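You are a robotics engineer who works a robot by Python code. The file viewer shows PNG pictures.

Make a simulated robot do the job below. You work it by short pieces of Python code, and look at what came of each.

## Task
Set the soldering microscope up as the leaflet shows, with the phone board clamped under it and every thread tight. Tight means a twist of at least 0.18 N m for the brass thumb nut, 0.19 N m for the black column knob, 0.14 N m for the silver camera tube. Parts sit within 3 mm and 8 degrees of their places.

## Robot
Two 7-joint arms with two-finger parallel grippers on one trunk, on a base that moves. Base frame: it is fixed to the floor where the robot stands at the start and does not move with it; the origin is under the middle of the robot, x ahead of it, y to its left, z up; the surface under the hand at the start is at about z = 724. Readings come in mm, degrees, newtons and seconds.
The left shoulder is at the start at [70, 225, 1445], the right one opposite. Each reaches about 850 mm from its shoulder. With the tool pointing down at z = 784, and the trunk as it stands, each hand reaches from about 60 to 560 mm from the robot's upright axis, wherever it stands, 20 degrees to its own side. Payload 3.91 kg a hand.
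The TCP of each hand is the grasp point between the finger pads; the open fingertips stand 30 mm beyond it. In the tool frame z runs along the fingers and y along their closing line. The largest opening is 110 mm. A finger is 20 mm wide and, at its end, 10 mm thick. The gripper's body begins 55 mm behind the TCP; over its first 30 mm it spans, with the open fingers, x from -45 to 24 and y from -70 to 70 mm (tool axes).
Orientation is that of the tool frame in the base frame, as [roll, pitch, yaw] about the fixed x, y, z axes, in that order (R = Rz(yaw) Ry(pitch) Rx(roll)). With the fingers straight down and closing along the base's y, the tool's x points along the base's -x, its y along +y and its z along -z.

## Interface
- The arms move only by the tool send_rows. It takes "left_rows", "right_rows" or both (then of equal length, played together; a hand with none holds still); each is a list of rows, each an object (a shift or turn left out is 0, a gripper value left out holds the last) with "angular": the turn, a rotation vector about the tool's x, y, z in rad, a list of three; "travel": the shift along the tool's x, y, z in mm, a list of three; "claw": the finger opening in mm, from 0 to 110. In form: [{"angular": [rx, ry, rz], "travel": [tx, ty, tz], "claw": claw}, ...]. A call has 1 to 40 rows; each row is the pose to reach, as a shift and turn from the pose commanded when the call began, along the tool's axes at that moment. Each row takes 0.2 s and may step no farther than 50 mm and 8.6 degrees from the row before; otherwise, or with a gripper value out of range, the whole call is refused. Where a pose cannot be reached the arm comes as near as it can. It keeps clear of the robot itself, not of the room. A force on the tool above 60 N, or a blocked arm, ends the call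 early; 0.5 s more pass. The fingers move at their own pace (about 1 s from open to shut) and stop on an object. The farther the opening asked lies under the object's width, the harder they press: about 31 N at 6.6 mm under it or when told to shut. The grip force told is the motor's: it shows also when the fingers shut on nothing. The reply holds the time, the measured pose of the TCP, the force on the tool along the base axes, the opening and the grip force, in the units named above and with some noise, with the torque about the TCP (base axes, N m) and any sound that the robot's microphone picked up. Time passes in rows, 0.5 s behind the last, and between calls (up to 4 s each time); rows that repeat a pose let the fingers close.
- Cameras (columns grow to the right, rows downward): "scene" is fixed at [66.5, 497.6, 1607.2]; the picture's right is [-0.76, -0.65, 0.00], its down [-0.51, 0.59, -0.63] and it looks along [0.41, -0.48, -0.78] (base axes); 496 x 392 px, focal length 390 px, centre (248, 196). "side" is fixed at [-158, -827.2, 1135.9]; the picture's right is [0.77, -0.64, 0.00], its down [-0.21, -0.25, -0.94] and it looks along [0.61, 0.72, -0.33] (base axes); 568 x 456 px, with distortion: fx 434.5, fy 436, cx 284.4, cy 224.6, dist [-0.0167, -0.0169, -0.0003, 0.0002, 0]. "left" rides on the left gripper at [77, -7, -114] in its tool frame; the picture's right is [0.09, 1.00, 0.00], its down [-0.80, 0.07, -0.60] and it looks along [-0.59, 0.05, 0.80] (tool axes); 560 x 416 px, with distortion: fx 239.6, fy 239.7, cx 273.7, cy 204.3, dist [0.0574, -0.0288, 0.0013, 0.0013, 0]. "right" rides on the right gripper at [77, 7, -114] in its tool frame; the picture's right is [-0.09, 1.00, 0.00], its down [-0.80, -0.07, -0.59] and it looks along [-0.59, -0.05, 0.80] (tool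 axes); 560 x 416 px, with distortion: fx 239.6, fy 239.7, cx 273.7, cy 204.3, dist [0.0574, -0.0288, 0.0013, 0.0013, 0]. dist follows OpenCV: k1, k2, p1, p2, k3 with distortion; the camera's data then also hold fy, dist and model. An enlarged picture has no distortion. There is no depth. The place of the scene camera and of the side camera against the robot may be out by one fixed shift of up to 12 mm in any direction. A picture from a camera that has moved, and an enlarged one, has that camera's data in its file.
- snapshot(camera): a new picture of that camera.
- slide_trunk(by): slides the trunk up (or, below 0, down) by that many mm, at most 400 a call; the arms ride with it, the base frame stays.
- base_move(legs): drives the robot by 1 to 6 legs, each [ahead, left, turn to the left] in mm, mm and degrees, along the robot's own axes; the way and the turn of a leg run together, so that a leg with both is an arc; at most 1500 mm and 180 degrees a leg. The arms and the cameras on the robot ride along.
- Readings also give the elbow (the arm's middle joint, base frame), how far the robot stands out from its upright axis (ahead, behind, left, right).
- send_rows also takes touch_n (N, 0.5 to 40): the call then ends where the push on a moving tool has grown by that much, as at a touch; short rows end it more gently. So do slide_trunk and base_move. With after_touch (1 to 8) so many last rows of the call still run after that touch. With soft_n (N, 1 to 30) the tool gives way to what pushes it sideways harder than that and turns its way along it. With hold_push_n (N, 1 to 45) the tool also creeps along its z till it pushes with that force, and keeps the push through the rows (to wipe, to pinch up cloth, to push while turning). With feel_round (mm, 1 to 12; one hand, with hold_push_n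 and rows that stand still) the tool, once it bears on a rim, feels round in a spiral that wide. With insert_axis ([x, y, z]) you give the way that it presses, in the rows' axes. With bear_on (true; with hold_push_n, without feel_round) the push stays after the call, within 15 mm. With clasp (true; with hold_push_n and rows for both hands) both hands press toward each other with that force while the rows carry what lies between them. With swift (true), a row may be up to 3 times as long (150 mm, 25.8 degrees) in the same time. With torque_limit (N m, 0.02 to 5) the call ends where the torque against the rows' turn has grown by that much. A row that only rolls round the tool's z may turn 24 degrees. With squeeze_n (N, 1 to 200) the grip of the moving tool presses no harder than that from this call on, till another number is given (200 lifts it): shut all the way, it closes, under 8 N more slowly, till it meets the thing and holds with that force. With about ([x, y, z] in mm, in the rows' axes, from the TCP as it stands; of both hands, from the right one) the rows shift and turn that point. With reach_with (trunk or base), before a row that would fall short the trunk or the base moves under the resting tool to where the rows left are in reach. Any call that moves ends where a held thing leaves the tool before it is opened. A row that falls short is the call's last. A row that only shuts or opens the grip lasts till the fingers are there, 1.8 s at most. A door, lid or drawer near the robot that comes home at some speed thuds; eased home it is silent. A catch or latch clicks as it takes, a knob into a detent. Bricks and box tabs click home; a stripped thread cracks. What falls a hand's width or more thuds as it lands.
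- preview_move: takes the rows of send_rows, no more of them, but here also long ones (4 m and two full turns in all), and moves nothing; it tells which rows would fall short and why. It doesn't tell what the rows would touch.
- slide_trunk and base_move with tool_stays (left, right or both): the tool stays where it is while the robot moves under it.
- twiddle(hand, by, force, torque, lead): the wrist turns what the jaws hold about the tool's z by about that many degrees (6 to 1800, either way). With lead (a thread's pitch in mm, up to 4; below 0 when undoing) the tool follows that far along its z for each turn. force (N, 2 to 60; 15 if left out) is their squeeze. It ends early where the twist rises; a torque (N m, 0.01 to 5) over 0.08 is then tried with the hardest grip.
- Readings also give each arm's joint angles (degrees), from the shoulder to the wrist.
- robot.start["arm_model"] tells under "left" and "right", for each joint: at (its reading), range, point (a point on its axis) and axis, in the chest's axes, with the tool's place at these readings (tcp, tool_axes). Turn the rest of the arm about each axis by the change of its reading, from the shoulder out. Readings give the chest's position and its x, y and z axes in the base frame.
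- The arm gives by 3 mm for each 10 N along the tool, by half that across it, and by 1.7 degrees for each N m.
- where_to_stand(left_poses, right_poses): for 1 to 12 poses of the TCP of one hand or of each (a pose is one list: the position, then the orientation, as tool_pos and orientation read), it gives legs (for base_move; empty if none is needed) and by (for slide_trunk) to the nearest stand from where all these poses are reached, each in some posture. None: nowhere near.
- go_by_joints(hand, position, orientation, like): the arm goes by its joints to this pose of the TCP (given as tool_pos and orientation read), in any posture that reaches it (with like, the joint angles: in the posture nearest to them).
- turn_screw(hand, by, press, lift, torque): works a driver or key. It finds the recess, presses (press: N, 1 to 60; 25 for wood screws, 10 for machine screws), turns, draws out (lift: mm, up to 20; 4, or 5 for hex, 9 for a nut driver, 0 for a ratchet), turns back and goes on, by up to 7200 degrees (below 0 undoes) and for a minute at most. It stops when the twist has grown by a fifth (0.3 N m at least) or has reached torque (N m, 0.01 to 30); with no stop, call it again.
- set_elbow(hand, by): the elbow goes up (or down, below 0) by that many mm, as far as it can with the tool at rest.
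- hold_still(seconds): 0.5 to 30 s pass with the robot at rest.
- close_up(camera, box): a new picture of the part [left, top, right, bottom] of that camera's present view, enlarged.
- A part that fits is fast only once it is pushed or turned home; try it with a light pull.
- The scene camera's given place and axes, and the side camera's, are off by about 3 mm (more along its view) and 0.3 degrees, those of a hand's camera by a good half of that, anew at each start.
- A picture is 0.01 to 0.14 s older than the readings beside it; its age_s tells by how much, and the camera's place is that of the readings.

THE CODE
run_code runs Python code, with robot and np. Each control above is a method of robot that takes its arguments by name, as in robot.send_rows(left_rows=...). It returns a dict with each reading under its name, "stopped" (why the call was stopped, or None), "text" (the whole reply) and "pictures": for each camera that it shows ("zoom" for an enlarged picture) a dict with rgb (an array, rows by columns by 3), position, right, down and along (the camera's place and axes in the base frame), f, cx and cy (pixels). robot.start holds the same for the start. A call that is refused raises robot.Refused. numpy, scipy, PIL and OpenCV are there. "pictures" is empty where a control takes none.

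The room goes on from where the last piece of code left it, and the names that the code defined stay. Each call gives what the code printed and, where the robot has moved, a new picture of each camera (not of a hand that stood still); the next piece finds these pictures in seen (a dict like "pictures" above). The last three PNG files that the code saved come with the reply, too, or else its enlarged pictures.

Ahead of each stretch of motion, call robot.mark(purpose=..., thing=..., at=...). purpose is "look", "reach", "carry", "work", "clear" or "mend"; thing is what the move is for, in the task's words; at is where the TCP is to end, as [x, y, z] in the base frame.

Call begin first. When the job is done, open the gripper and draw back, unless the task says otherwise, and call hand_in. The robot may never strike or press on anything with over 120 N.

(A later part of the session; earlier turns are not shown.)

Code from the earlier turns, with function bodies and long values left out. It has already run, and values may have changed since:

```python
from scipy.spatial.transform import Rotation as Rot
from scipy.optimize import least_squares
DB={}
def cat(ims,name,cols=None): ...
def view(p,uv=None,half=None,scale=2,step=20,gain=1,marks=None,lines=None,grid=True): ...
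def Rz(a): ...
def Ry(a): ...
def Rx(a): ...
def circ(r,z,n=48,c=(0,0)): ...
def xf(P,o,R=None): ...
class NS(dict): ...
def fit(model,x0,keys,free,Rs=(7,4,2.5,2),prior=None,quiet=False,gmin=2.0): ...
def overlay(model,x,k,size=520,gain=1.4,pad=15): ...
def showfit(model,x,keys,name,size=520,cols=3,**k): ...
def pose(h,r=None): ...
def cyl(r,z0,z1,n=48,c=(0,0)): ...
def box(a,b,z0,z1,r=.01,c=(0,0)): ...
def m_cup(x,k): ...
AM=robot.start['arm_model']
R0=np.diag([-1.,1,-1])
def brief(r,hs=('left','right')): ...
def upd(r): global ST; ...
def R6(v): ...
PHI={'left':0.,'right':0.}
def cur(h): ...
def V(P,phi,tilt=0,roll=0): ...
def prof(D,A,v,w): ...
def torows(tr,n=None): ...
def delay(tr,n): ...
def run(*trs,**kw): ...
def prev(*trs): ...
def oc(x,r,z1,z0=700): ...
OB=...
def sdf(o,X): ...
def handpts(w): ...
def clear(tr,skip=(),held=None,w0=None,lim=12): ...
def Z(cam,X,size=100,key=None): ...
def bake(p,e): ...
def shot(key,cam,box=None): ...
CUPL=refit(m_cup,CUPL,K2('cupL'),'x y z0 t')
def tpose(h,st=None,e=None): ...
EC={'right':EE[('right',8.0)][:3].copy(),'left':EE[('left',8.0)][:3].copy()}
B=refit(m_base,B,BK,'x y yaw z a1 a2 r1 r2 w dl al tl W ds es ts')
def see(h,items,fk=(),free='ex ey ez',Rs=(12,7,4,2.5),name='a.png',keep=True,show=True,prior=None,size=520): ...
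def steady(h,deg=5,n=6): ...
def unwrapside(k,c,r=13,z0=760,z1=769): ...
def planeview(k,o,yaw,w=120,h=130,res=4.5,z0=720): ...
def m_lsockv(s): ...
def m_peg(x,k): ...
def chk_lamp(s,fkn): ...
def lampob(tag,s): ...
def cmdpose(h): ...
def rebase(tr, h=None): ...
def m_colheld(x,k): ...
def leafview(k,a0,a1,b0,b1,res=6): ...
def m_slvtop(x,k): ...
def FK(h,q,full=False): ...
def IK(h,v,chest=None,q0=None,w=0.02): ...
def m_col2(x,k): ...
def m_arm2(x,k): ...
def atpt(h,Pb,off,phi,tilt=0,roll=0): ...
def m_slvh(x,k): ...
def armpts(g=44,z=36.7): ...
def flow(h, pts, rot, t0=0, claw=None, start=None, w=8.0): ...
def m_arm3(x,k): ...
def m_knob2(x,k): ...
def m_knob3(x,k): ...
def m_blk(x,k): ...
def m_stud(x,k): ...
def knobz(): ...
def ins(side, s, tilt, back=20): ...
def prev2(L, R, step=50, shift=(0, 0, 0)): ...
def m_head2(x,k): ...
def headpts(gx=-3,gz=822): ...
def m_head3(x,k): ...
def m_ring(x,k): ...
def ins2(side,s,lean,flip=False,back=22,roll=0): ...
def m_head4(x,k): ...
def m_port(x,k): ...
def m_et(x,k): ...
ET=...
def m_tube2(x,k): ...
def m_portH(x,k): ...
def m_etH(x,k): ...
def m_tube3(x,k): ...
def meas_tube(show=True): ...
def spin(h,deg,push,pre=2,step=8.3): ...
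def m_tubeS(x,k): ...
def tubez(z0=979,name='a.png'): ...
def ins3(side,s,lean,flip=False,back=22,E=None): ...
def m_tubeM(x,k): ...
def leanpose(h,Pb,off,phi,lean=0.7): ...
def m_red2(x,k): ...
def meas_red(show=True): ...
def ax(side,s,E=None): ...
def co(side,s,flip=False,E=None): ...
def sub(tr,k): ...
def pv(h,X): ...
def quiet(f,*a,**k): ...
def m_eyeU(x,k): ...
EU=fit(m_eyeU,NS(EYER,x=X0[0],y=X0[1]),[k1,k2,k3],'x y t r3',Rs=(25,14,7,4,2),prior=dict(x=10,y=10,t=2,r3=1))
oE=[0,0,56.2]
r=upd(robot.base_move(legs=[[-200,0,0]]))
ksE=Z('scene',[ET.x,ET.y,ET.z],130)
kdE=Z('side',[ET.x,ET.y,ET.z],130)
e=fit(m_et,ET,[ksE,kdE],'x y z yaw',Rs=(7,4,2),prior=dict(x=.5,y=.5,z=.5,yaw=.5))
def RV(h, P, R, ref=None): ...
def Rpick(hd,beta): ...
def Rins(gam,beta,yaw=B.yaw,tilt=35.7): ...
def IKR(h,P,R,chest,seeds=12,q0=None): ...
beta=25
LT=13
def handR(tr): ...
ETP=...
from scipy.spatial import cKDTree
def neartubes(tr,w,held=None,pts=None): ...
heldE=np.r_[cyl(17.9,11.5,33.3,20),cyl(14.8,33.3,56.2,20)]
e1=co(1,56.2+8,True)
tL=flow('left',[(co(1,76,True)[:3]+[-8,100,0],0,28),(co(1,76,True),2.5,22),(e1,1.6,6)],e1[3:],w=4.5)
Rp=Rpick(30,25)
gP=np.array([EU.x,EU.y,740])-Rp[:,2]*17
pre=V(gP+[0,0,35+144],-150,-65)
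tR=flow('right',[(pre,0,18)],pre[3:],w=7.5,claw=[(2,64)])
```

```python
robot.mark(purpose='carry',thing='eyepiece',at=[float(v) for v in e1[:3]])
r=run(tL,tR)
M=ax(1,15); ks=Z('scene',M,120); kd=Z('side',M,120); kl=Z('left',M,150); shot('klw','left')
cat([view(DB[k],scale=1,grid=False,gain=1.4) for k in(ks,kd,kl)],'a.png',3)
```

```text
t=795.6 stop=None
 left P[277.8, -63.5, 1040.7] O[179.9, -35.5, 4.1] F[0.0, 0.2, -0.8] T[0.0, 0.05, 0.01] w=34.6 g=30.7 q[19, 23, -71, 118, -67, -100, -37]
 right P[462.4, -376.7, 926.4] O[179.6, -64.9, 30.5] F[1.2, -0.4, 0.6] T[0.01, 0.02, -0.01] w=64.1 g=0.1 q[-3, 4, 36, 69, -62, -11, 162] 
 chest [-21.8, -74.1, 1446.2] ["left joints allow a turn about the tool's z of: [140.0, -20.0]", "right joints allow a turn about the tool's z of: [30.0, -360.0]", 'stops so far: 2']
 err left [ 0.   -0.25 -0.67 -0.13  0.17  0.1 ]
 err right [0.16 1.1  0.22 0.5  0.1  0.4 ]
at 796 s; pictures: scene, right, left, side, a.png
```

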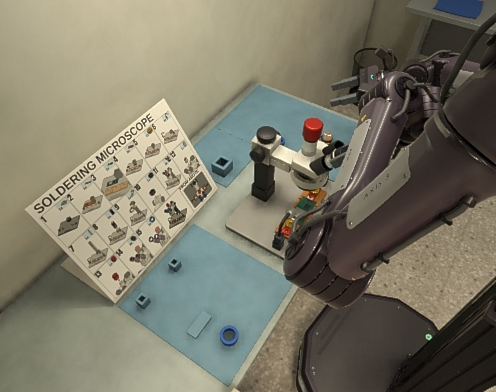

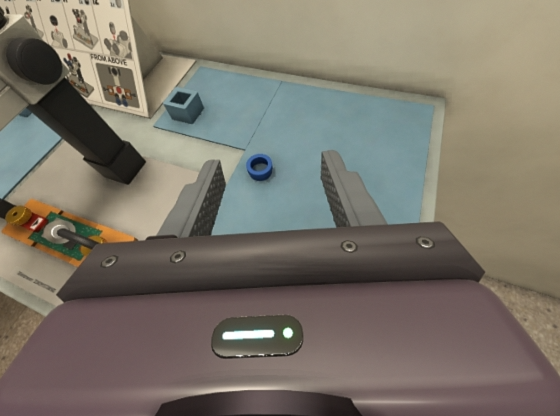

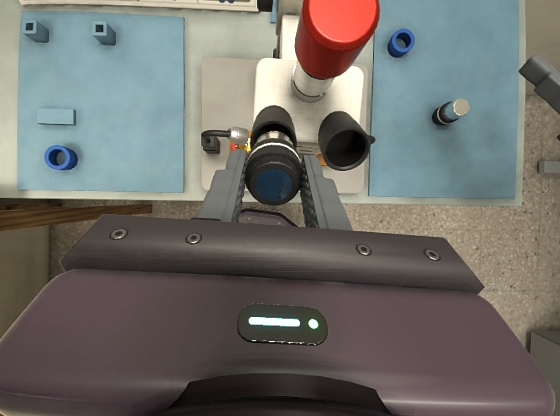

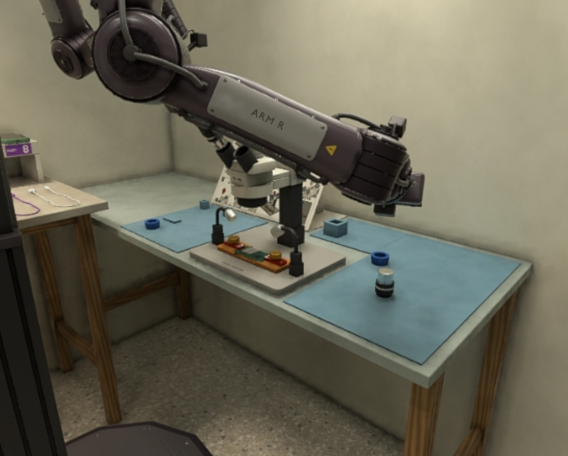

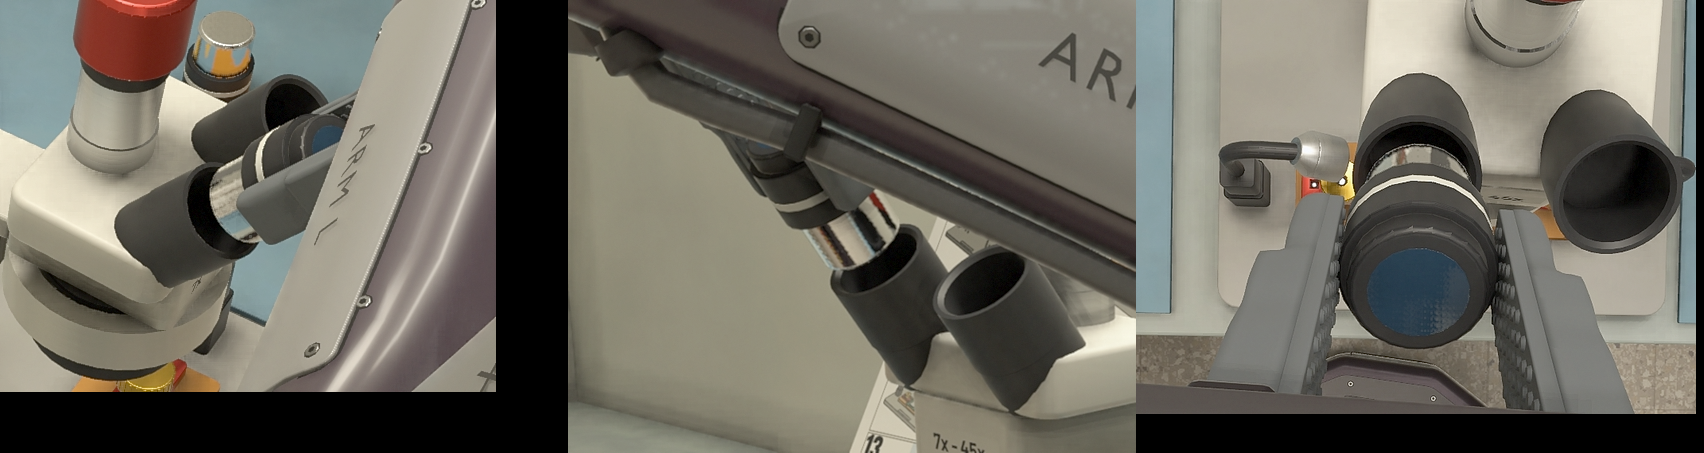

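```python
def QT(E=None): E=E or ET; return Rz(E.yaw)@Ry(-E.tilt)
def m_etA(x,k):
    S=[]
    for s in(1,-1):
        F=lambda P:xf(xf(P,[0,s*x.ey,0],Ry(-x.tilt)),[x.x,x.y,x.z],x.yaw); o=F(np.zeros(3)); Q=QT(x)
        S.append(('hull',F(cyl(x.er,-30,0)),lambda X,q,p,o=o,Q=Q,s=s:(((X-o)@Q)[:,2]>-20)&((((X-o)@Q)[:,2]<-.5)|(s not in x.busy))))
    return S
def m_eyeT(side):
    def m(y,k):
        Q=QT()@Ry(y.ry)@Rx(y.rx); o=ax(side,0)+QT()@[y.a,y.b,y.s]; T=lambda P:xf(P,o,Q); L=lambda X:(X-o)@Q
        S=[('hull',T(cyl(17.88,22.9,44.7)),None if k.startswith(('left','right')) else (lambda X,q,p:L(X)[:,2]<y.get('top',36)))]
        if y.s>-8: S.append(('hull',T(np.r_[cyl(14.8,1.3,22.9),circ(13.4,0)]),lambda X,q,p:(L(X)[:,2]<17)&(L(X)[:,2]+y.s>0)))
        S.append(('loop',T(circ(17.9,y.get('ring',30.2))),lambda X,q,p:((X-o)@Q[:,:2]*((np.array(p['position'])-o)@Q[:,:2])).sum(1)>0)) if y.get('usering') else None
        return S
    return m
def meas_eye(h,side,off,busy,keys=('scene','side'),free='a b s rx ry',show=True,Rt2=None):
    M=ax(side,15); ks=[Z(c_,M,120) for c_ in keys]; kl=Z(h,M,170)
    e=see(h,[(m_etA,NS(ET,busy=busy),[kl])],name='b.png',show=False,prior=dict(ex=1,ey=1,ez=1,rx=.05,ry=.05,rz=.05))
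    Pt,Rt=tpose(h); q=(Pt+Rt@off-ax(side,0))@QT(); print('by tool',q)
    m=m_eyeT(side); y=fit(m,dict(a=q[0],b=q[1],s=q[2],rx=0,ry=0),ks+[kl],free,prior=dict(a=2,b=2,s=2,rx=1,ry=1))
    if show: cat([overlay(lambda x,k:m(y,k)+m_etA(NS(ET,busy=busy),k),y,k,520) for k in ks+[kl]],'a.png',3)
    return y
y=meas_eye('left',1,oE,(1,))
```

```text
ex=-0.50(0.05) ey=-0.19(0.06) ez=-0.26(0.18) | n 92 med 0.11
true tool [ 277.3   -63.69 1040.44] phi -175.90
by tool [-1.14 -0.57  7.56]
a=-0.61(0.05) b=-0.34(0.07) s=8.24(0.07) rx=0.15(0.14) ry=0.23(0.13) | n 358 med 0.44
at 796 s; pictures: a.png
```

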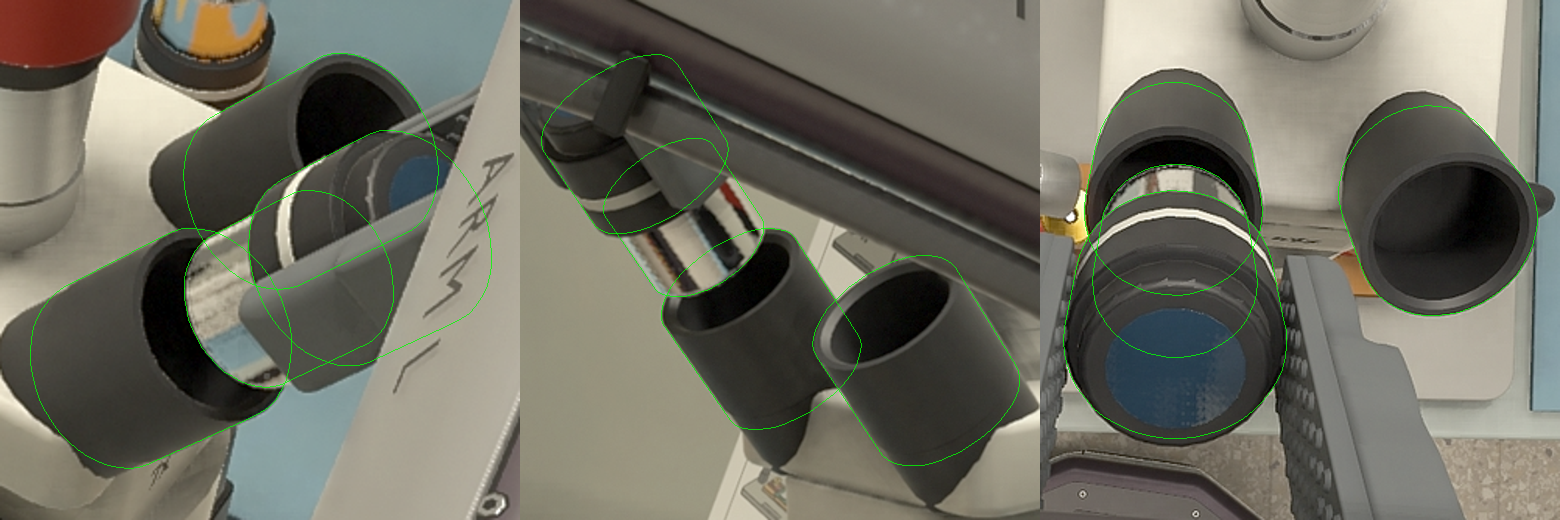

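```python
def push_in(h,da,db,dist,touch,v=2.5,lead=2.5):
    c=cur(h); Q=QT(); a=c.copy(); a[:3]+=Q@[da,db,-lead]; n=int(np.ceil((dist-lead)/v)); X=[c,a]+[a+np.r_[Q@[0,0,-(dist-lead)*(i+1)/n],0,0,0] for i in range(n)]
    r=run(dict(h=h,X=np.array(X),W=[None]*(len(X)-1)),touch_n=touch); print('went',(cur(h)[:3]-c[:3])@Q,'F',np.array(r[h+'_force'])@Q); return r
robot.mark(purpose='carry',thing='eyepiece',at=[float(v) for v in ax(1,33.3)])
r=push_in('left',0.6,0.3,37,10)
y=meas_eye('left',1,oE,(1,),free='a b s')
```

```text
t=799.2 stop=stopped in row 15 (left hand): the force on the tool changed by as much as was asked; the commanded pose now lies on the row's line, as far along as the tool got
 left P[297.4, -62.6, 1016.7] O[179.9, -35.5, 4.2] F[-4.1, 1.4, 1.9] T[0.09, 0.0, 0.08] w=34.6 g=31.0 q[28, 23, -79, 113, -65, -94, -31] 
 chest [-21.8, -73.0, 1443.2] ["left joints allow a turn about the tool's z of: [150.0, -300.0]", 'stops so far: 2', "stopped in row 15 (left hand): the force on the tool changed by as much as was asked; the commanded pose now lies on the row's line, as far along as the tool got"]
 err left [-2.38 -1.03  5.71  0.1   0.    0.  ]
went [  1.94  -0.55 -30.93] F [-2.13  1.7   3.87]
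ex=-1.94(0.05) ey=0.42(0.07) ez=0.09(0.18) | n 92 med 0.09
true tool [ 295.46  -62.18 1016.79] phi -175.80
by tool [ -0.13  -0.36 -22.29]
a=-1.25(0.08) b=-0.52(0.07) s=-22.02(0.10) | n 153 med 0.68
at 799 s; pictures: scene, left, side, a.png
```

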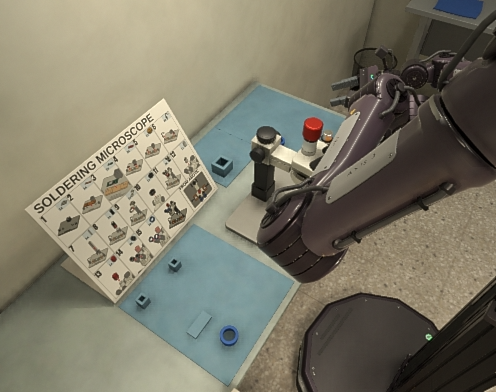

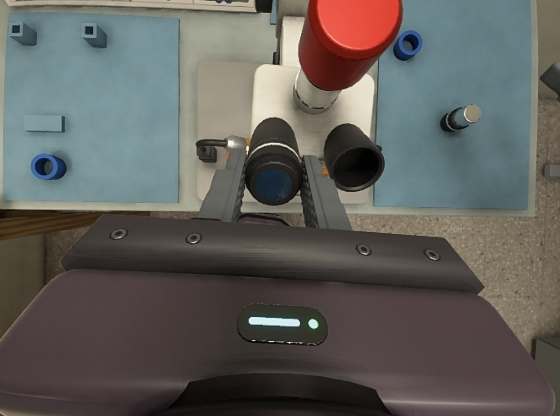

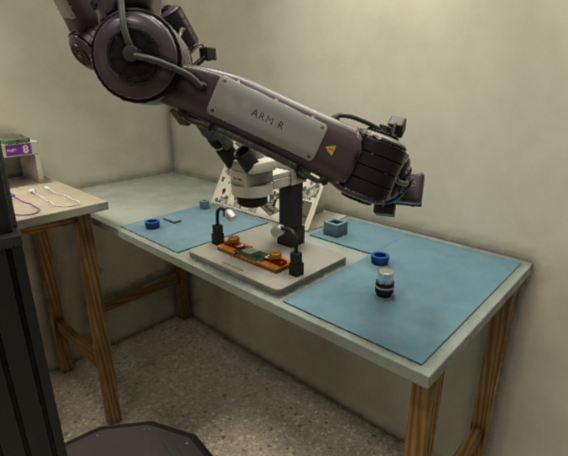

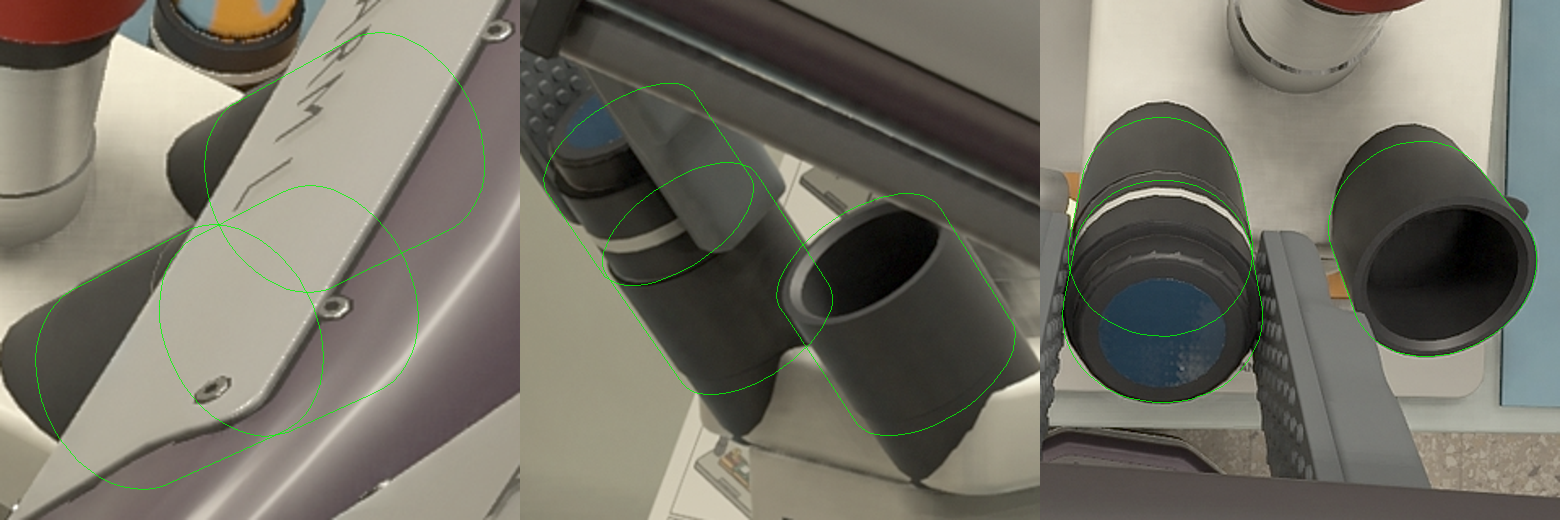

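```python
c=cur('left'); HC=np.array([367.3,-85.1,0]); X=[c]
for a in(0.8,1.8,2.8,3.3):
    x=c.copy(); x[:3]=HC+Rz(a)@(c[:3]-HC); x[3]+=a; X.append(x)
robot.mark(purpose='mend',thing='microscope head',at=[float(v) for v in X[-1][:3]])
r=run(dict(h='left',X=np.array(X),W=[None]*4),touch_n=15)
def headnow(busy,keys=('scene','side'),name='a.png',x0=None):
    ks=[Z(c_,[ET.x,ET.y,ET.z],130) for c_ in keys]
    def m(y,k):
        c0=np.array([367.3,-85.1,0]); P=c0+Rz(y.d)@(np.array([ET.x,ET.y,ET.z])-c0)+[y.ex,y.ey,y.ez]
        return m_etA(NS(ET,x=P[0],y=P[1],z=P[2],yaw=ET.yaw+y.d,busy=busy),k)
    y=fit(m,dict(d=x0 or 0,ex=0,ey=0,ez=0),ks,'d ex ey ez',Rs=(14,7,4,2),prior=dict(d=3,ex=.3,ey=.3,ez=.3))
    showfit(m,y,ks,name,520); c0=np.array([367.3,-85.1,0]); P=c0+Rz(y.d)@(np.array([ET.x,ET.y,ET.z])-c0)+[y.ex,y.ey,y.ez]
    print('mouths',P,'yaw',ET.yaw+y.d); return NS(ET,x=P[0],y=P[1],z=P[2],yaw=ET.yaw+y.d)
E4=headnow((1,),keys=('side',),x0=3)
```

```text
t=800.4 stop=None
 left P[296.7, -65.1, 1017.3] O[-179.7, -35.8, 7.3] F[-2.7, 2.7, -0.4] T[0.06, 0.07, 0.02] w=34.6 g=30.7 q[25, 22, -77, 112, -64, -97, -33] 
 chest [-21.4, -72.9, 1444.9] ["left joints allow a turn about the tool's z of: [150.0, -290.0]", 'stops so far: 2']
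 err left [ 0.48  1.56  0.6  -0.2  -0.3  -0.4 ]
d=0.26(0.14) ex=0.98(0.18) ey=-0.06(0.26) ez=-0.27(0.09) | n 89 med 0.19
mouths [318.27 -89.66 988.94] yaw 4.489027482991338
at 800 s; pictures: scene, left, side, a.png
```

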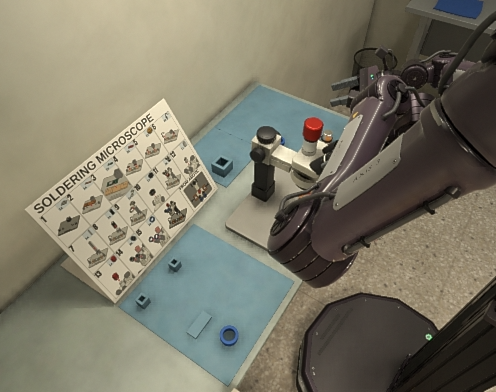

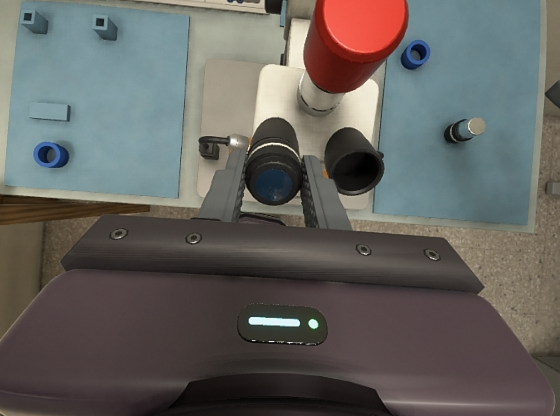

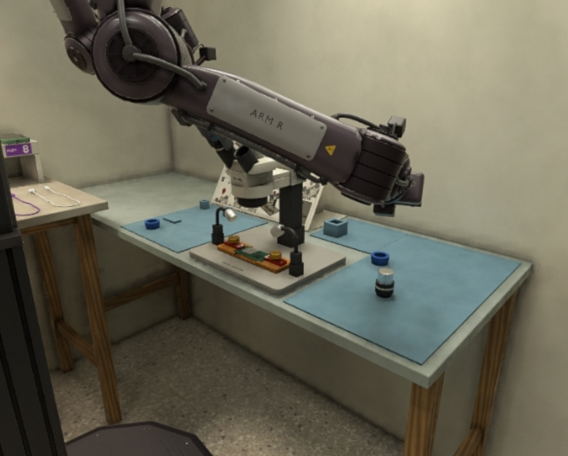

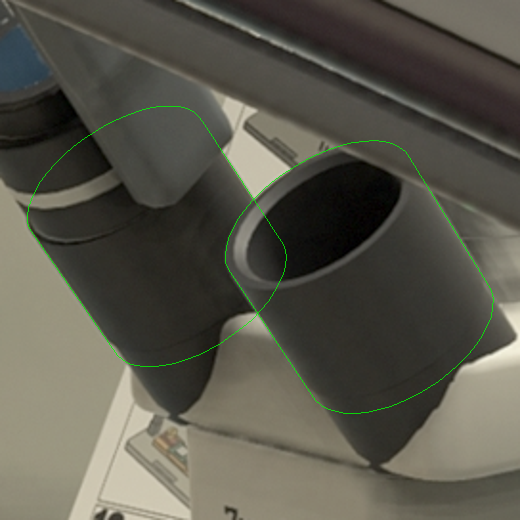

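```python
kl=Z('left',[ET.x+25,ET.y,ET.z-15],200); bake(DB[kl],np.r_[EC['left'],0,0,0])
def m_headL(x,k):
    F0=lambda P:xf(P,[x.x,x.y,x.z],x.yaw)
    S=m_etA(NS(ET,x=x.x,y=x.y,z=x.z,yaw=x.yaw,busy=(1,)),k)
    L=lambda X:(X-[x.x,x.y,x.z])@Rz(x.yaw)
    S.append(('hull',F0(box(x.a,x.b,-46,x.zt,8,(x.c,0))),lambda X,q,p:(L(X)[:,0]>45)&(L(X)[:,1]>15)))
    return S
y=fit(m_headL,dict(x=ET.x,y=ET.y-1,z=ET.z,yaw=5.5,a=74,b=96,zt=-25,c=49),[kl],'x y z yaw a b',Rs=(12,7,4,2),prior=dict(x=2,y=2,z=1,yaw=3,a=3,b=2)); showfit(m_headL,y,[kl],'a.png',800)
```

```text
x=317.01(0.13) y=-90.26(0.08) z=989.76(0.17) yaw=4.41(0.25) a=69.97(0.60) b=95.42(0.48) | n 139 med 0.13
at 800 s; pictures: a.png
```

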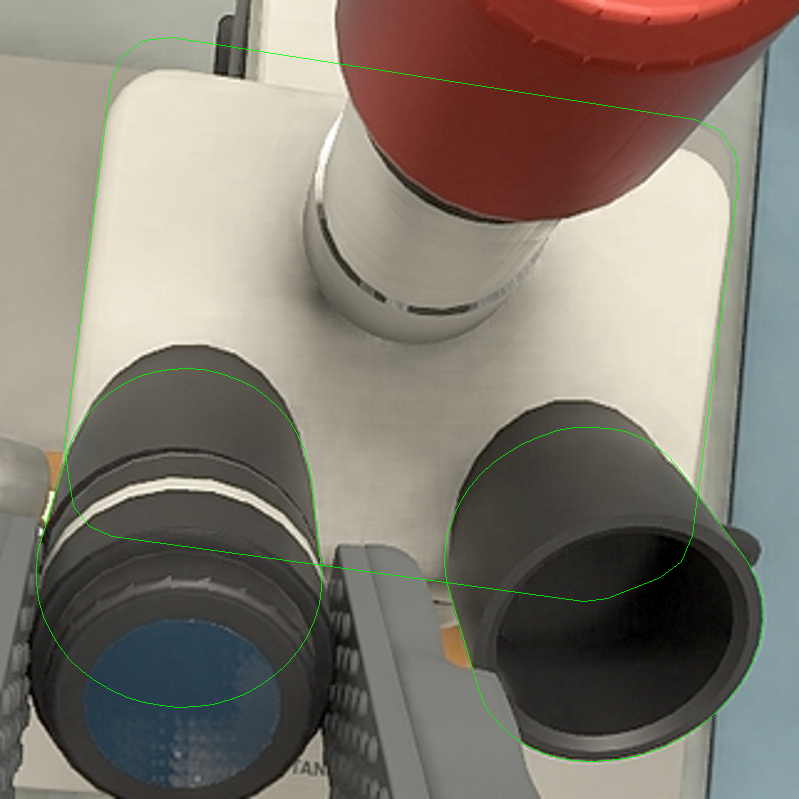

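```python
c=cur('left'); Q=QT(); b1=c[:3]+Q@[0,1.5,42]
hC=V([CUPL.x,CUPL.y,785+144],-150)
t3=flow('left',[(b1,0,18),(b1+[-5,110,0],1.2,28),(hC,2.4,30)],hC[3:],t0=4,w=4.5,claw=[(6,62)])
tL=delay(t3,1); tL['W'][0]=50
EYM=np.concatenate([xf(np.r_[cyl(17.9,0,11,24),circ(17.9,21.8,24),circ(15.1,28.5,24),circ(8,28.5,12)],ax(1,0),Q)])
clear(tL,lim=25); print(neartubes(dict(tL,X=tL['X'][1:]),50,pts=np.r_[ETP,EYM])); prev(tL)
tx=robot.preview_move(left_rows=torows(tL))['text']
if 'every row' in tx:
    robot.mark(purpose='clear',thing='eyepiece',at=[float(v) for v in hC[:3]])
    r=run(tL)
    E4=headnow((1,),x0=0.3,name='b.png')
    ks=Z('scene',ax(1,10),80); kd=Z('side',ax(1,10),80); cat([view(DB[k],scale=1.3,grid=False,gain=1.6) for k in(ks,kd)],'a.png')
```

```text
turn ends at row 15.9, way at 18.8
clear left 20 rows {}
(3.4, 0)
20 rows: every row is in reach
t=806.4 stop=None
 left P[290.7, 294.5, 928.1] O[180.0, 0.2, 29.9] F[0.1, -0.2, -0.5] T[0.0, 0.0, -0.03] w=61.6 g=0.0 q[-14, -9, 35, 105, -28, -88, -159] 
 chest [-21.6, -72.6, 1445.3] ["left joints allow a turn about the tool's z of: [60.0, -360.0]", 'stops so far: 2']
 err left [-0.59  0.28 -0.9  -0.1   0.2   0.  ]
d=0.15(0.08) ex=0.16(0.04) ey=-0.69(0.07) ez=-0.20(0.05) | n 191 med 0.17
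mouths [317.44 -90.2  989.02] yaw 4.384044520550667
at 806 s; pictures: scene, left, side, b.png, a.png
```

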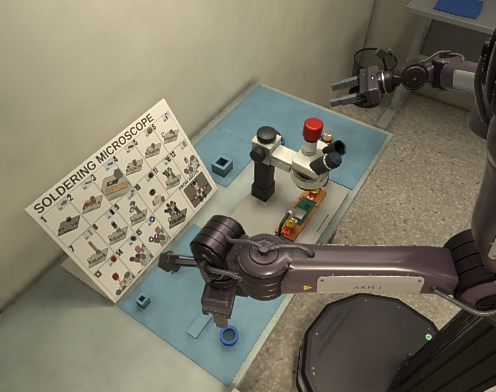

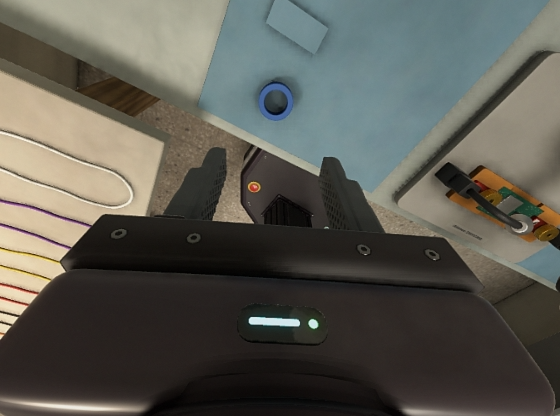

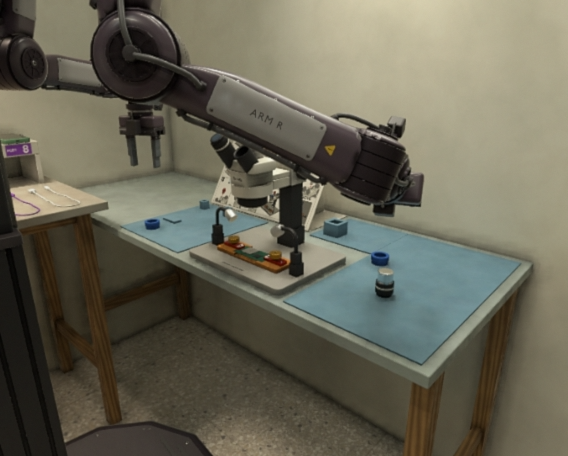

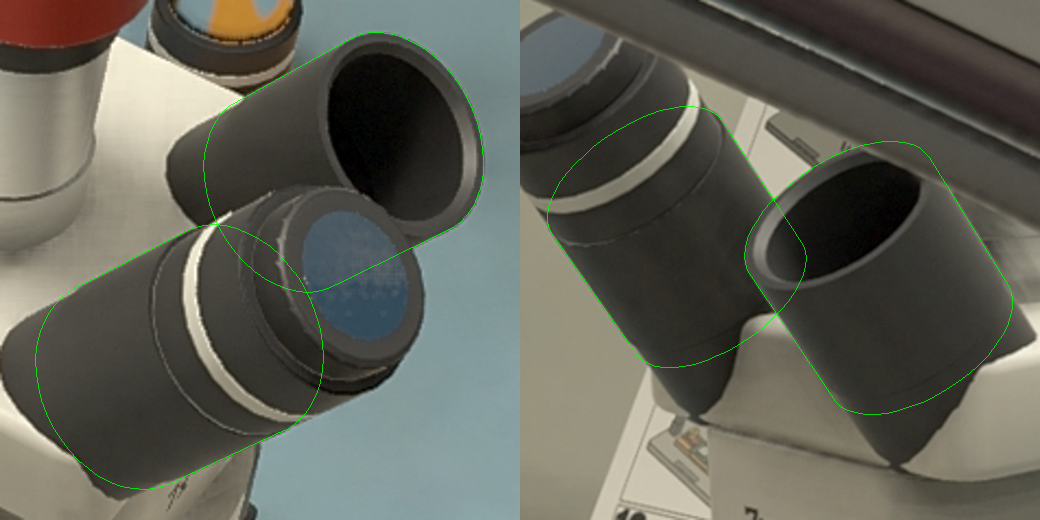

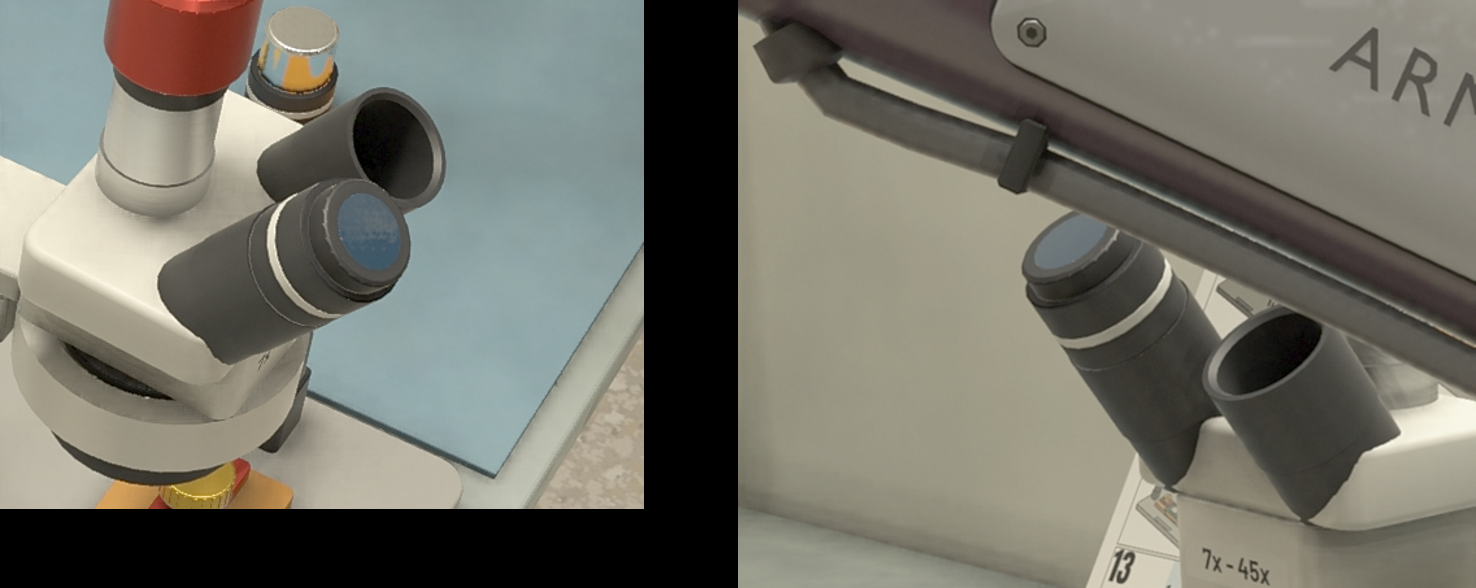

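```python
ET.update(x=E4.x,y=E4.y+.2,z=E4.z,yaw=E4.yaw)
def se3(h,P0,Ra,pts,Rb,t0=0,w=7.5,claw=None,via=None):
    S=[];t=0;p=np.array(P0,float)
    for q,ov,v in pts:
        d=np.array(q,float)[:3]-p;T,s=prof(np.linalg.norm(d),0,v,8);a=max(t-ov,0);S.append((a,s,d));t=max(t,a+T);p=p+d
    rv=Rot.from_matrix(Ra.T@Rb).as_rotvec();T,sr=prof(0,np.degrees(np.linalg.norm(rv)),40,w);print('turn %.0f deg ends at %.1f, way at %.1f'%(np.degrees(np.linalg.norm(rv)),t0+T,t));t=max(t,t0+T)
    N=int(np.ceil(t-1e-6));ts=np.linspace(0,t,N+1);Ps=P0+sum(s(ts-a)[:,None]*d for a,s,d in S);Rs=[Ra@Rot.from_rotvec(rv*f).as_matrix() for f in sr(ts-t0)]
    Wd=[None]*N
    for i,ww in (claw or []): Wd[i]=ww
    return dict(h=h,P=Ps,R=Rs,W=Wd)
def rows3(tr,n=None):
    P0,Rb=tr['P'][0],tr['R'][0];rows=[];pv_=np.zeros(3)
    for P,R,w in zip(tr['P'][1:],tr['R'][1:],tr['W']):
        a=Rot.from_matrix(Rb.T@R).as_rotvec();th=np.linalg.norm(a)
        if th>2 and a@pv_<0: a=a*(1-2*np.pi/th)
        pv_=a;row=dict(travel=[round(float(u),3) for u in Rb.T@(P-P0)],angular=[round(float(u),5) for u in a])
        if w is not None: row['claw']=float(w)
        rows.append(row)
    while n and len(rows)<n: rows.append({k:v for k,v in rows[-1].items() if k!='claw'})
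    return rows
def clear3(tr,w,held=None,lim=25,skip=()):
    X=np.array([RV(tr['h'],P,R) for P,R in zip(tr['P'],tr['R'])]);best={}
    T=cKDTree(np.r_[ETP,EYM])
    for i,(P,R) in enumerate(zip(tr['P'],tr['R'])):
        for tag,pts in[('',handpts(w))]+([('held:',held)] if held is not None else []):
            Q=xf(pts,P,R)
            for n,o in list(OB.items())+[('tubes',None)]:
                if n in skip: continue
                d=(sdf(o,Q) if o else T.query(Q)[0]).min()
                if d<best.get(tag+n,(lim,))[0]: best[tag+n]=(round(float(d),1),i)
    print('clear',len(X)-1,'rows',best)
def run3(tr,other=None,**kw):
    n=max(len(tr['W']),len(other['W']) if other else 0); a={tr['h']+'_rows':rows3(tr,n)}
    if other: a[other['h']+'_rows']=torows(other,n)
    r=upd(robot.send_rows(**a,**kw)); brief(r,[tr['h']]+([other['h']] if other else [])); P,R=pose(tr['h'])
    if other: PHI[other['h']]=other['X'][-1,3]
    print(' err',P-tr['P'][-1],np.degrees(Rot.from_matrix(R@tr['R'][-1].T).as_rotvec())); return r
# eyepiece in the tool frame (barrel along dT), grasp centre 17 beyond the TCP
dT=Rp.T@[0,0,1.]; gc=np.array([0,0,17.]); zc=11.3
heldU=gc+np.r_[cyl(17.9,-(21.8-zc),zc,20),cyl(14.8,zc,zc+22.9,20),circ(15,-(28.5-zc),20)]@np.c_[np.cross([0,1,0],dT),[0,1,0],dT].T
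def side_pose(gam,s0,beta=25):
    R=Rins(gam,beta,ET.yaw,ET.tilt); return ax(-1,s0+zc)-R@gc,R
Pc,Rc=pose('right'); up=np.array([0,0,144.])
for gam in(-20,-10,0,15):
    Pe,Re=side_pose(gam,28.9); Pf,_=side_pose(gam,0); P2,_=side_pose(gam,42)
    t=se3('right',gP,Rp,[(gP+[-10,0,110],0,22),(P2-70*Re[:,2],2.5,14),(P2,2.2,16),(Pe,1.2,6)],Re,t0=3)
    tt=dict(h='right',P=np.r_[t['P'],[(Pe+Pf)/2,Pf]],R=t['R']+[Re,Re],W=t['W']+[None]*2); clear3(tt,35,heldU,skip=('eyeU',))
    tp=dict(h='right',P=np.r_[[Pc],tt['P']+up],R=[Rc]+tt['R'],W=[None]+tt['W']); print(gam,robot.preview_move(right_rows=rows3(tp))['text'][:300])
```

```text
turn 147 deg ends at 25.1, way at 34.4
clear 37 rows {'table': (2.5, 0), 'held:table': (-0.1, 0), 'held:tubes': (0.3, 37), 'tubes': (1.1, 37), 'mRed': (18.0, 37), 'held:mHead': (4.8, 37), 'mHead': (21.8, 37), 'mTube': (23.2, 37)}
-20 right hand would fall short: row 7, 8, 9, 10, 11, 12, 13, 14, 15, 16, 17, 18, 19, 20, 21, 22, 23, 24, 25, 26, 27, 28, 29, 30, 31, 32, 33, 34, 35, 36, 37, 38 (row 7: joint 5, 7 at its end (1 is at the shoulder); short by 8.0 mm and 2.0 degrees; another posture of the arm reaches the last pose; with r
turn 148 deg ends at 25.3, way at 34.2
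clear 37 rows {'table': (2.5, 0), 'held:table': (-0.1, 0), 'held:tubes': (0.3, 37), 'tubes': (1.1, 37), 'held:mHead': (4.3, 37), 'mHead': (23.2, 37), 'mRed': (21.6, 37)}
-10 right hand would fall short: row 7, 8, 9, 10, 11, 12, 13, 14, 15, 16, 17, 18, 19, 20, 21, 22, 23, 24, 25, 26, 27, 28, 29, 30, 31, 32, 33, 34, 35, 36, 37, 38 (row 7: joint 5, 7 at its end (1 is at the shoulder); short by 8.0 mm and 3.0 degrees; another posture of the arm reaches the last pose; with r
turn 150 deg ends at 25.5, way at 34.1
clear 37 rows {'table': (2.5, 0), 'held:table': (-0.1, 0), 'held:tubes': (0.3, 37), 'tubes': (2.1, 37), 'held:mHead': (4.7, 37), 'lampRn': (18.4, 37), 'mHead': (24.7, 37), 'mRed': (23.2, 37)}
0 right hand would fall short: row 7, 8, 9, 10, 11, 12, 13, 14, 15, 16, 17, 18, 19, 20, 21, 22, 23, 24, 25, 26, 27, 28, 29, 30, 31, 32, 33, 34, 35, 36, 37, 38 (row 7: joint 5, 7 at its end (1 is at the shoulder); short by 8.0 mm and 3.0 degrees; another posture of the arm reaches the last pose; with r
turn 153 deg ends at 25.9, way at 34.4
clear 37 rows {'table': (2.5, 0), 'held:table': (-0.1, 0), 'held:tubes': (0.4, 37), 'tubes': (2.1, 37), 'lampRn': (9.6, 37), 'held:mHead': (4.7, 37), 'lampRh': (13.9, 37), 'mHead': (22.4, 37), 'mRed': (24.0, 37)}
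15 right hand would fall short: row 7, 8, 9, 10, 11, 12, 13, 14, 15, 16, 17, 18, 19, 20, 21, 22, 23, 24, 25, 26, 27, 28, 29, 30, 31, 32, 33, 34, 35, 36, 37, 38 (row 7: joint 5, 7 at its end (1 is at the shoulder); short by 10.0 mm and 3.0 degrees; another posture of the arm reaches the last pose; with
at 806 s; pictures: scene, side
```

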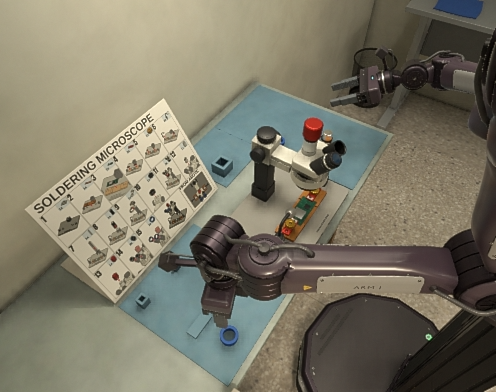

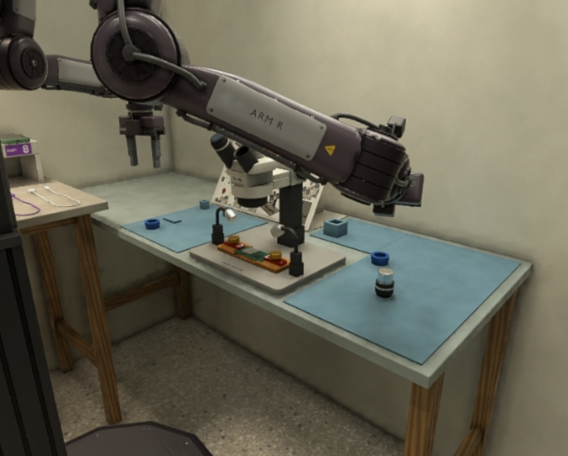

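```python
def se3t(h,P0,Ra,pts,Rb,t0=0,w=7.8,sign=None,claw=None,ts0=None,ws=None):
    S=[];t=0;p=np.array(P0,float)
    for q,ov,v in pts:
        d=np.array(q,float)[:3]-p;T,s=prof(np.linalg.norm(d),0,v,8);a=max(t-ov,0);S.append((a,s,d));t=max(t,a+T);p=p+d
    ta,tb=Ra[:,2],Rb[:,2];n=np.cross(ta,tb);sw=n/np.linalg.norm(n)*np.arctan2(np.linalg.norm(n),ta@tb)
    D=(Rot.from_rotvec(sw).as_matrix()@Ra).T@Rb;tw=np.degrees(np.arctan2(D[1,0],D[0,0]))
    if sign and tw*sign<0: tw+=360*sign
    A=np.hypot(tw,np.degrees(np.linalg.norm(sw)));T,sr=prof(0,A,40,w);print('swing %.0f twist %.0f ends at %.1f, way at %.1f'%(np.degrees(np.linalg.norm(sw)),tw,t0+T,t));t=max(t,t0+T)
    N=int(np.ceil(t-1e-6));ts=np.linspace(0,t,N+1);Ps=P0+sum(s(ts-a)[:,None]*d for a,s,d in S);Rs=[Rot.from_rotvec(sw*f).as_matrix()@Ra@Rz(tw*f) for f in sr(ts-t0)]
    Wd=[None]*N
    for i,ww in (claw or []): Wd[i]=ww
    return dict(h=h,P=Ps,R=Rs,W=Wd)
for gam in(-20,-8):
    Pe,Re=side_pose(gam,28.9); Pf,_=side_pose(gam,0); P2,_=side_pose(gam,42)
    t=se3t('right',gP,Rp,[(gP+[-10,0,100],0,22),(P2-60*Re[:,2],2.5,12.5),(P2,2.2,14),(Pe,1.2,6)],Re,t0=2,sign=-1,w=8.2)
    tt=dict(h='right',P=np.r_[t['P'],[Pf]],R=t['R']+[Re],W=t['W']+[None]); clear3(tt,35,heldU,skip=('eyeU',))
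    tp=dict(h='right',P=np.r_[[Pc],tt['P']+up],R=[Rc]+tt['R'],W=[None]+tt['W']); print(gam,robot.preview_move(right_rows=rows3(tp))['text'][:400])
```

```text
swing 98 twist -231 ends at 35.1, way at 37.3
clear 39 rows {'table': (2.5, 0), 'held:table': (-0.1, 0), 'tubes': (1.1, 39), 'held:tubes': (0.3, 39), 'mHead': (21.8, 39), 'mTube': (23.2, 39), 'mRed': (18.0, 39), 'held:mHead': (4.8, 39)}
-20 every row is in reach
swing 93 twist -226 ends at 34.3, way at 37.1
clear 39 rows {'table': (2.5, 0), 'held:table': (-0.1, 0), 'tubes': (1.0, 39), 'held:tubes': (0.4, 39), 'mHead': (23.5, 39), 'mRed': (22.5, 39), 'held:mHead': (4.3, 39)}
-8 every row is in reach
at 806 s; pictures: scene, side
```

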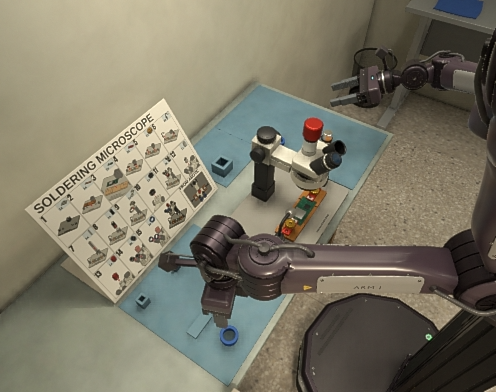

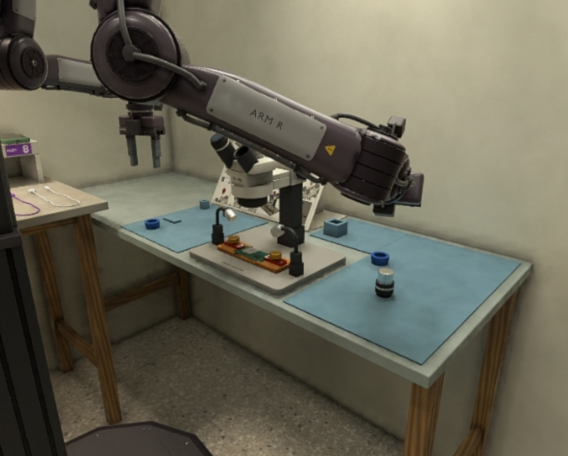

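```python
robot.mark(purpose='mend',thing='eyepiece',at=[float(v) for v in gP])
r=upd(robot.slide_trunk(by=-144)); brief(r)
X0=np.array([EU.x,EU.y,755]); k1=Z('side',X0,150); k2=Z('scene',X0,150); k3=Z('right',X0,120)
cat([view(DB[k],scale=1,grid=False,gain=1.3) for k in(k1,k2,k3)],'a.png',3)
```

```text
t=808.7 stop=None
 left P[289.3, 294.2, 784.6] O[180.0, 0.2, 29.9] F[0.3, -0.4, 0.2] T[-0.02, -0.01, 0.0] w=61.6 g=0.0 q[-14, -9, 36, 105, -31, -88, -156]
 right P[463.0, -375.2, 782.9] O[179.7, -64.9, 30.5] F[-0.2, -0.7, -0.7] T[0.03, 0.0, 0.01] w=64.1 g=0.0 q[-3, 4, 36, 69, -62, -11, 162] 
 chest [-21.7, -72.1, 1301.7] ['stops so far: 2']
at 809 s; pictures: scene, right, left, side, a.png
```

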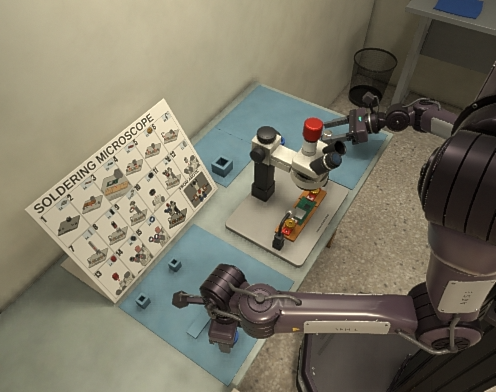

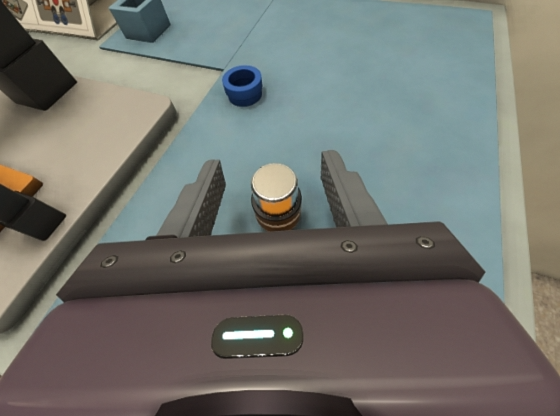

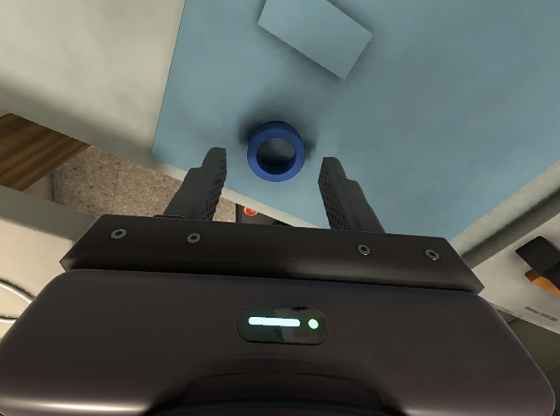

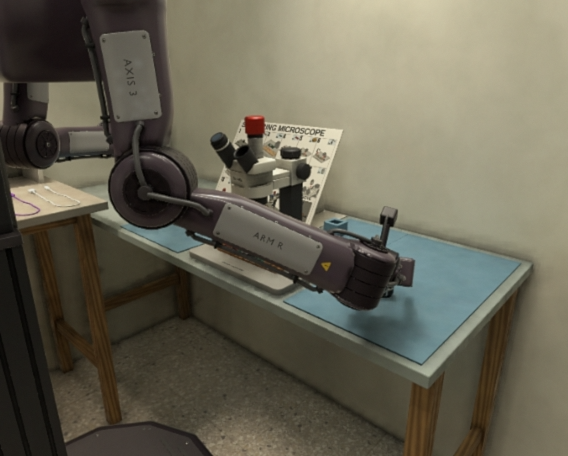

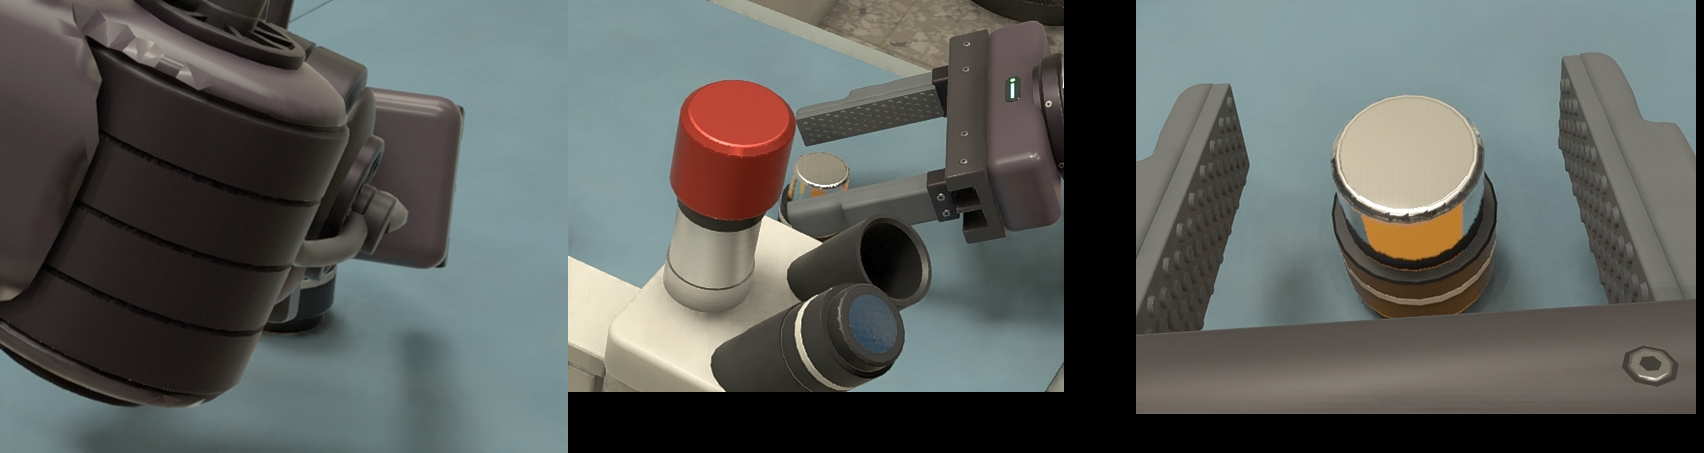

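```python
def m_eyeU2(x,k):
    T=lambda P:xf(P,[x.x,x.y,0]); top=774.3
    return [('hull',T(cyl(17.88,top-44.7,top-22.9)),lambda X,q,p:q[:,1]<305),('hull',T(np.r_[cyl(14.8,top-22.9,top-1.3),circ(13.4,top)]),lambda X,q,p:X[:,2]>top-8),('loop',T(circ(13.3,top)))]
k2b=Z('scene',pose('right')[0]+[15,8,-8],110)
y=see('right',[(m_eyeU2,EU,[k3])],fk=[k2b],prior=dict(ex=1.5,ey=1.5,ez=1,rx=.05,ry=.05,rz=.05))
kl=Z('left',[CUPL.x,CUPL.y,735],110); g2=Z('scene',pose('left')[0]+[0,0,-35],130); g1=Z('side',pose('left')[0]+[0,0,-35],130)
EC['left']=np.zeros(3); y=see('left',[(m_cup,CUPL,[kl])],fk=[g2],name='b.png',prior=dict(ex=1.5,ey=1.5,ez=.7,rx=.05,ry=.05,rz=.05))
```

```text
ex=-0.82(0.22) ey=-0.10(0.40) ez=0.10(0.38) | n 70 med 0.21
ex=-0.33(0.07) ey=-0.76(0.04) ez=-0.76(0.09) | n 377 med 0.86
true tool [ 462.67 -375.96  782.14] phi -149.50
ex=-0.95(0.52) ey=1.50(0.45) ez=4.51(2.16) | n 65 med 0.29
ex=-0.07(0.03) ey=0.54(0.02) ez=0.04(0.07) | n 518 med 0.32
true tool [289.23 294.74 784.64] phi -150.10
at 809 s; pictures: a.png, b.png
```

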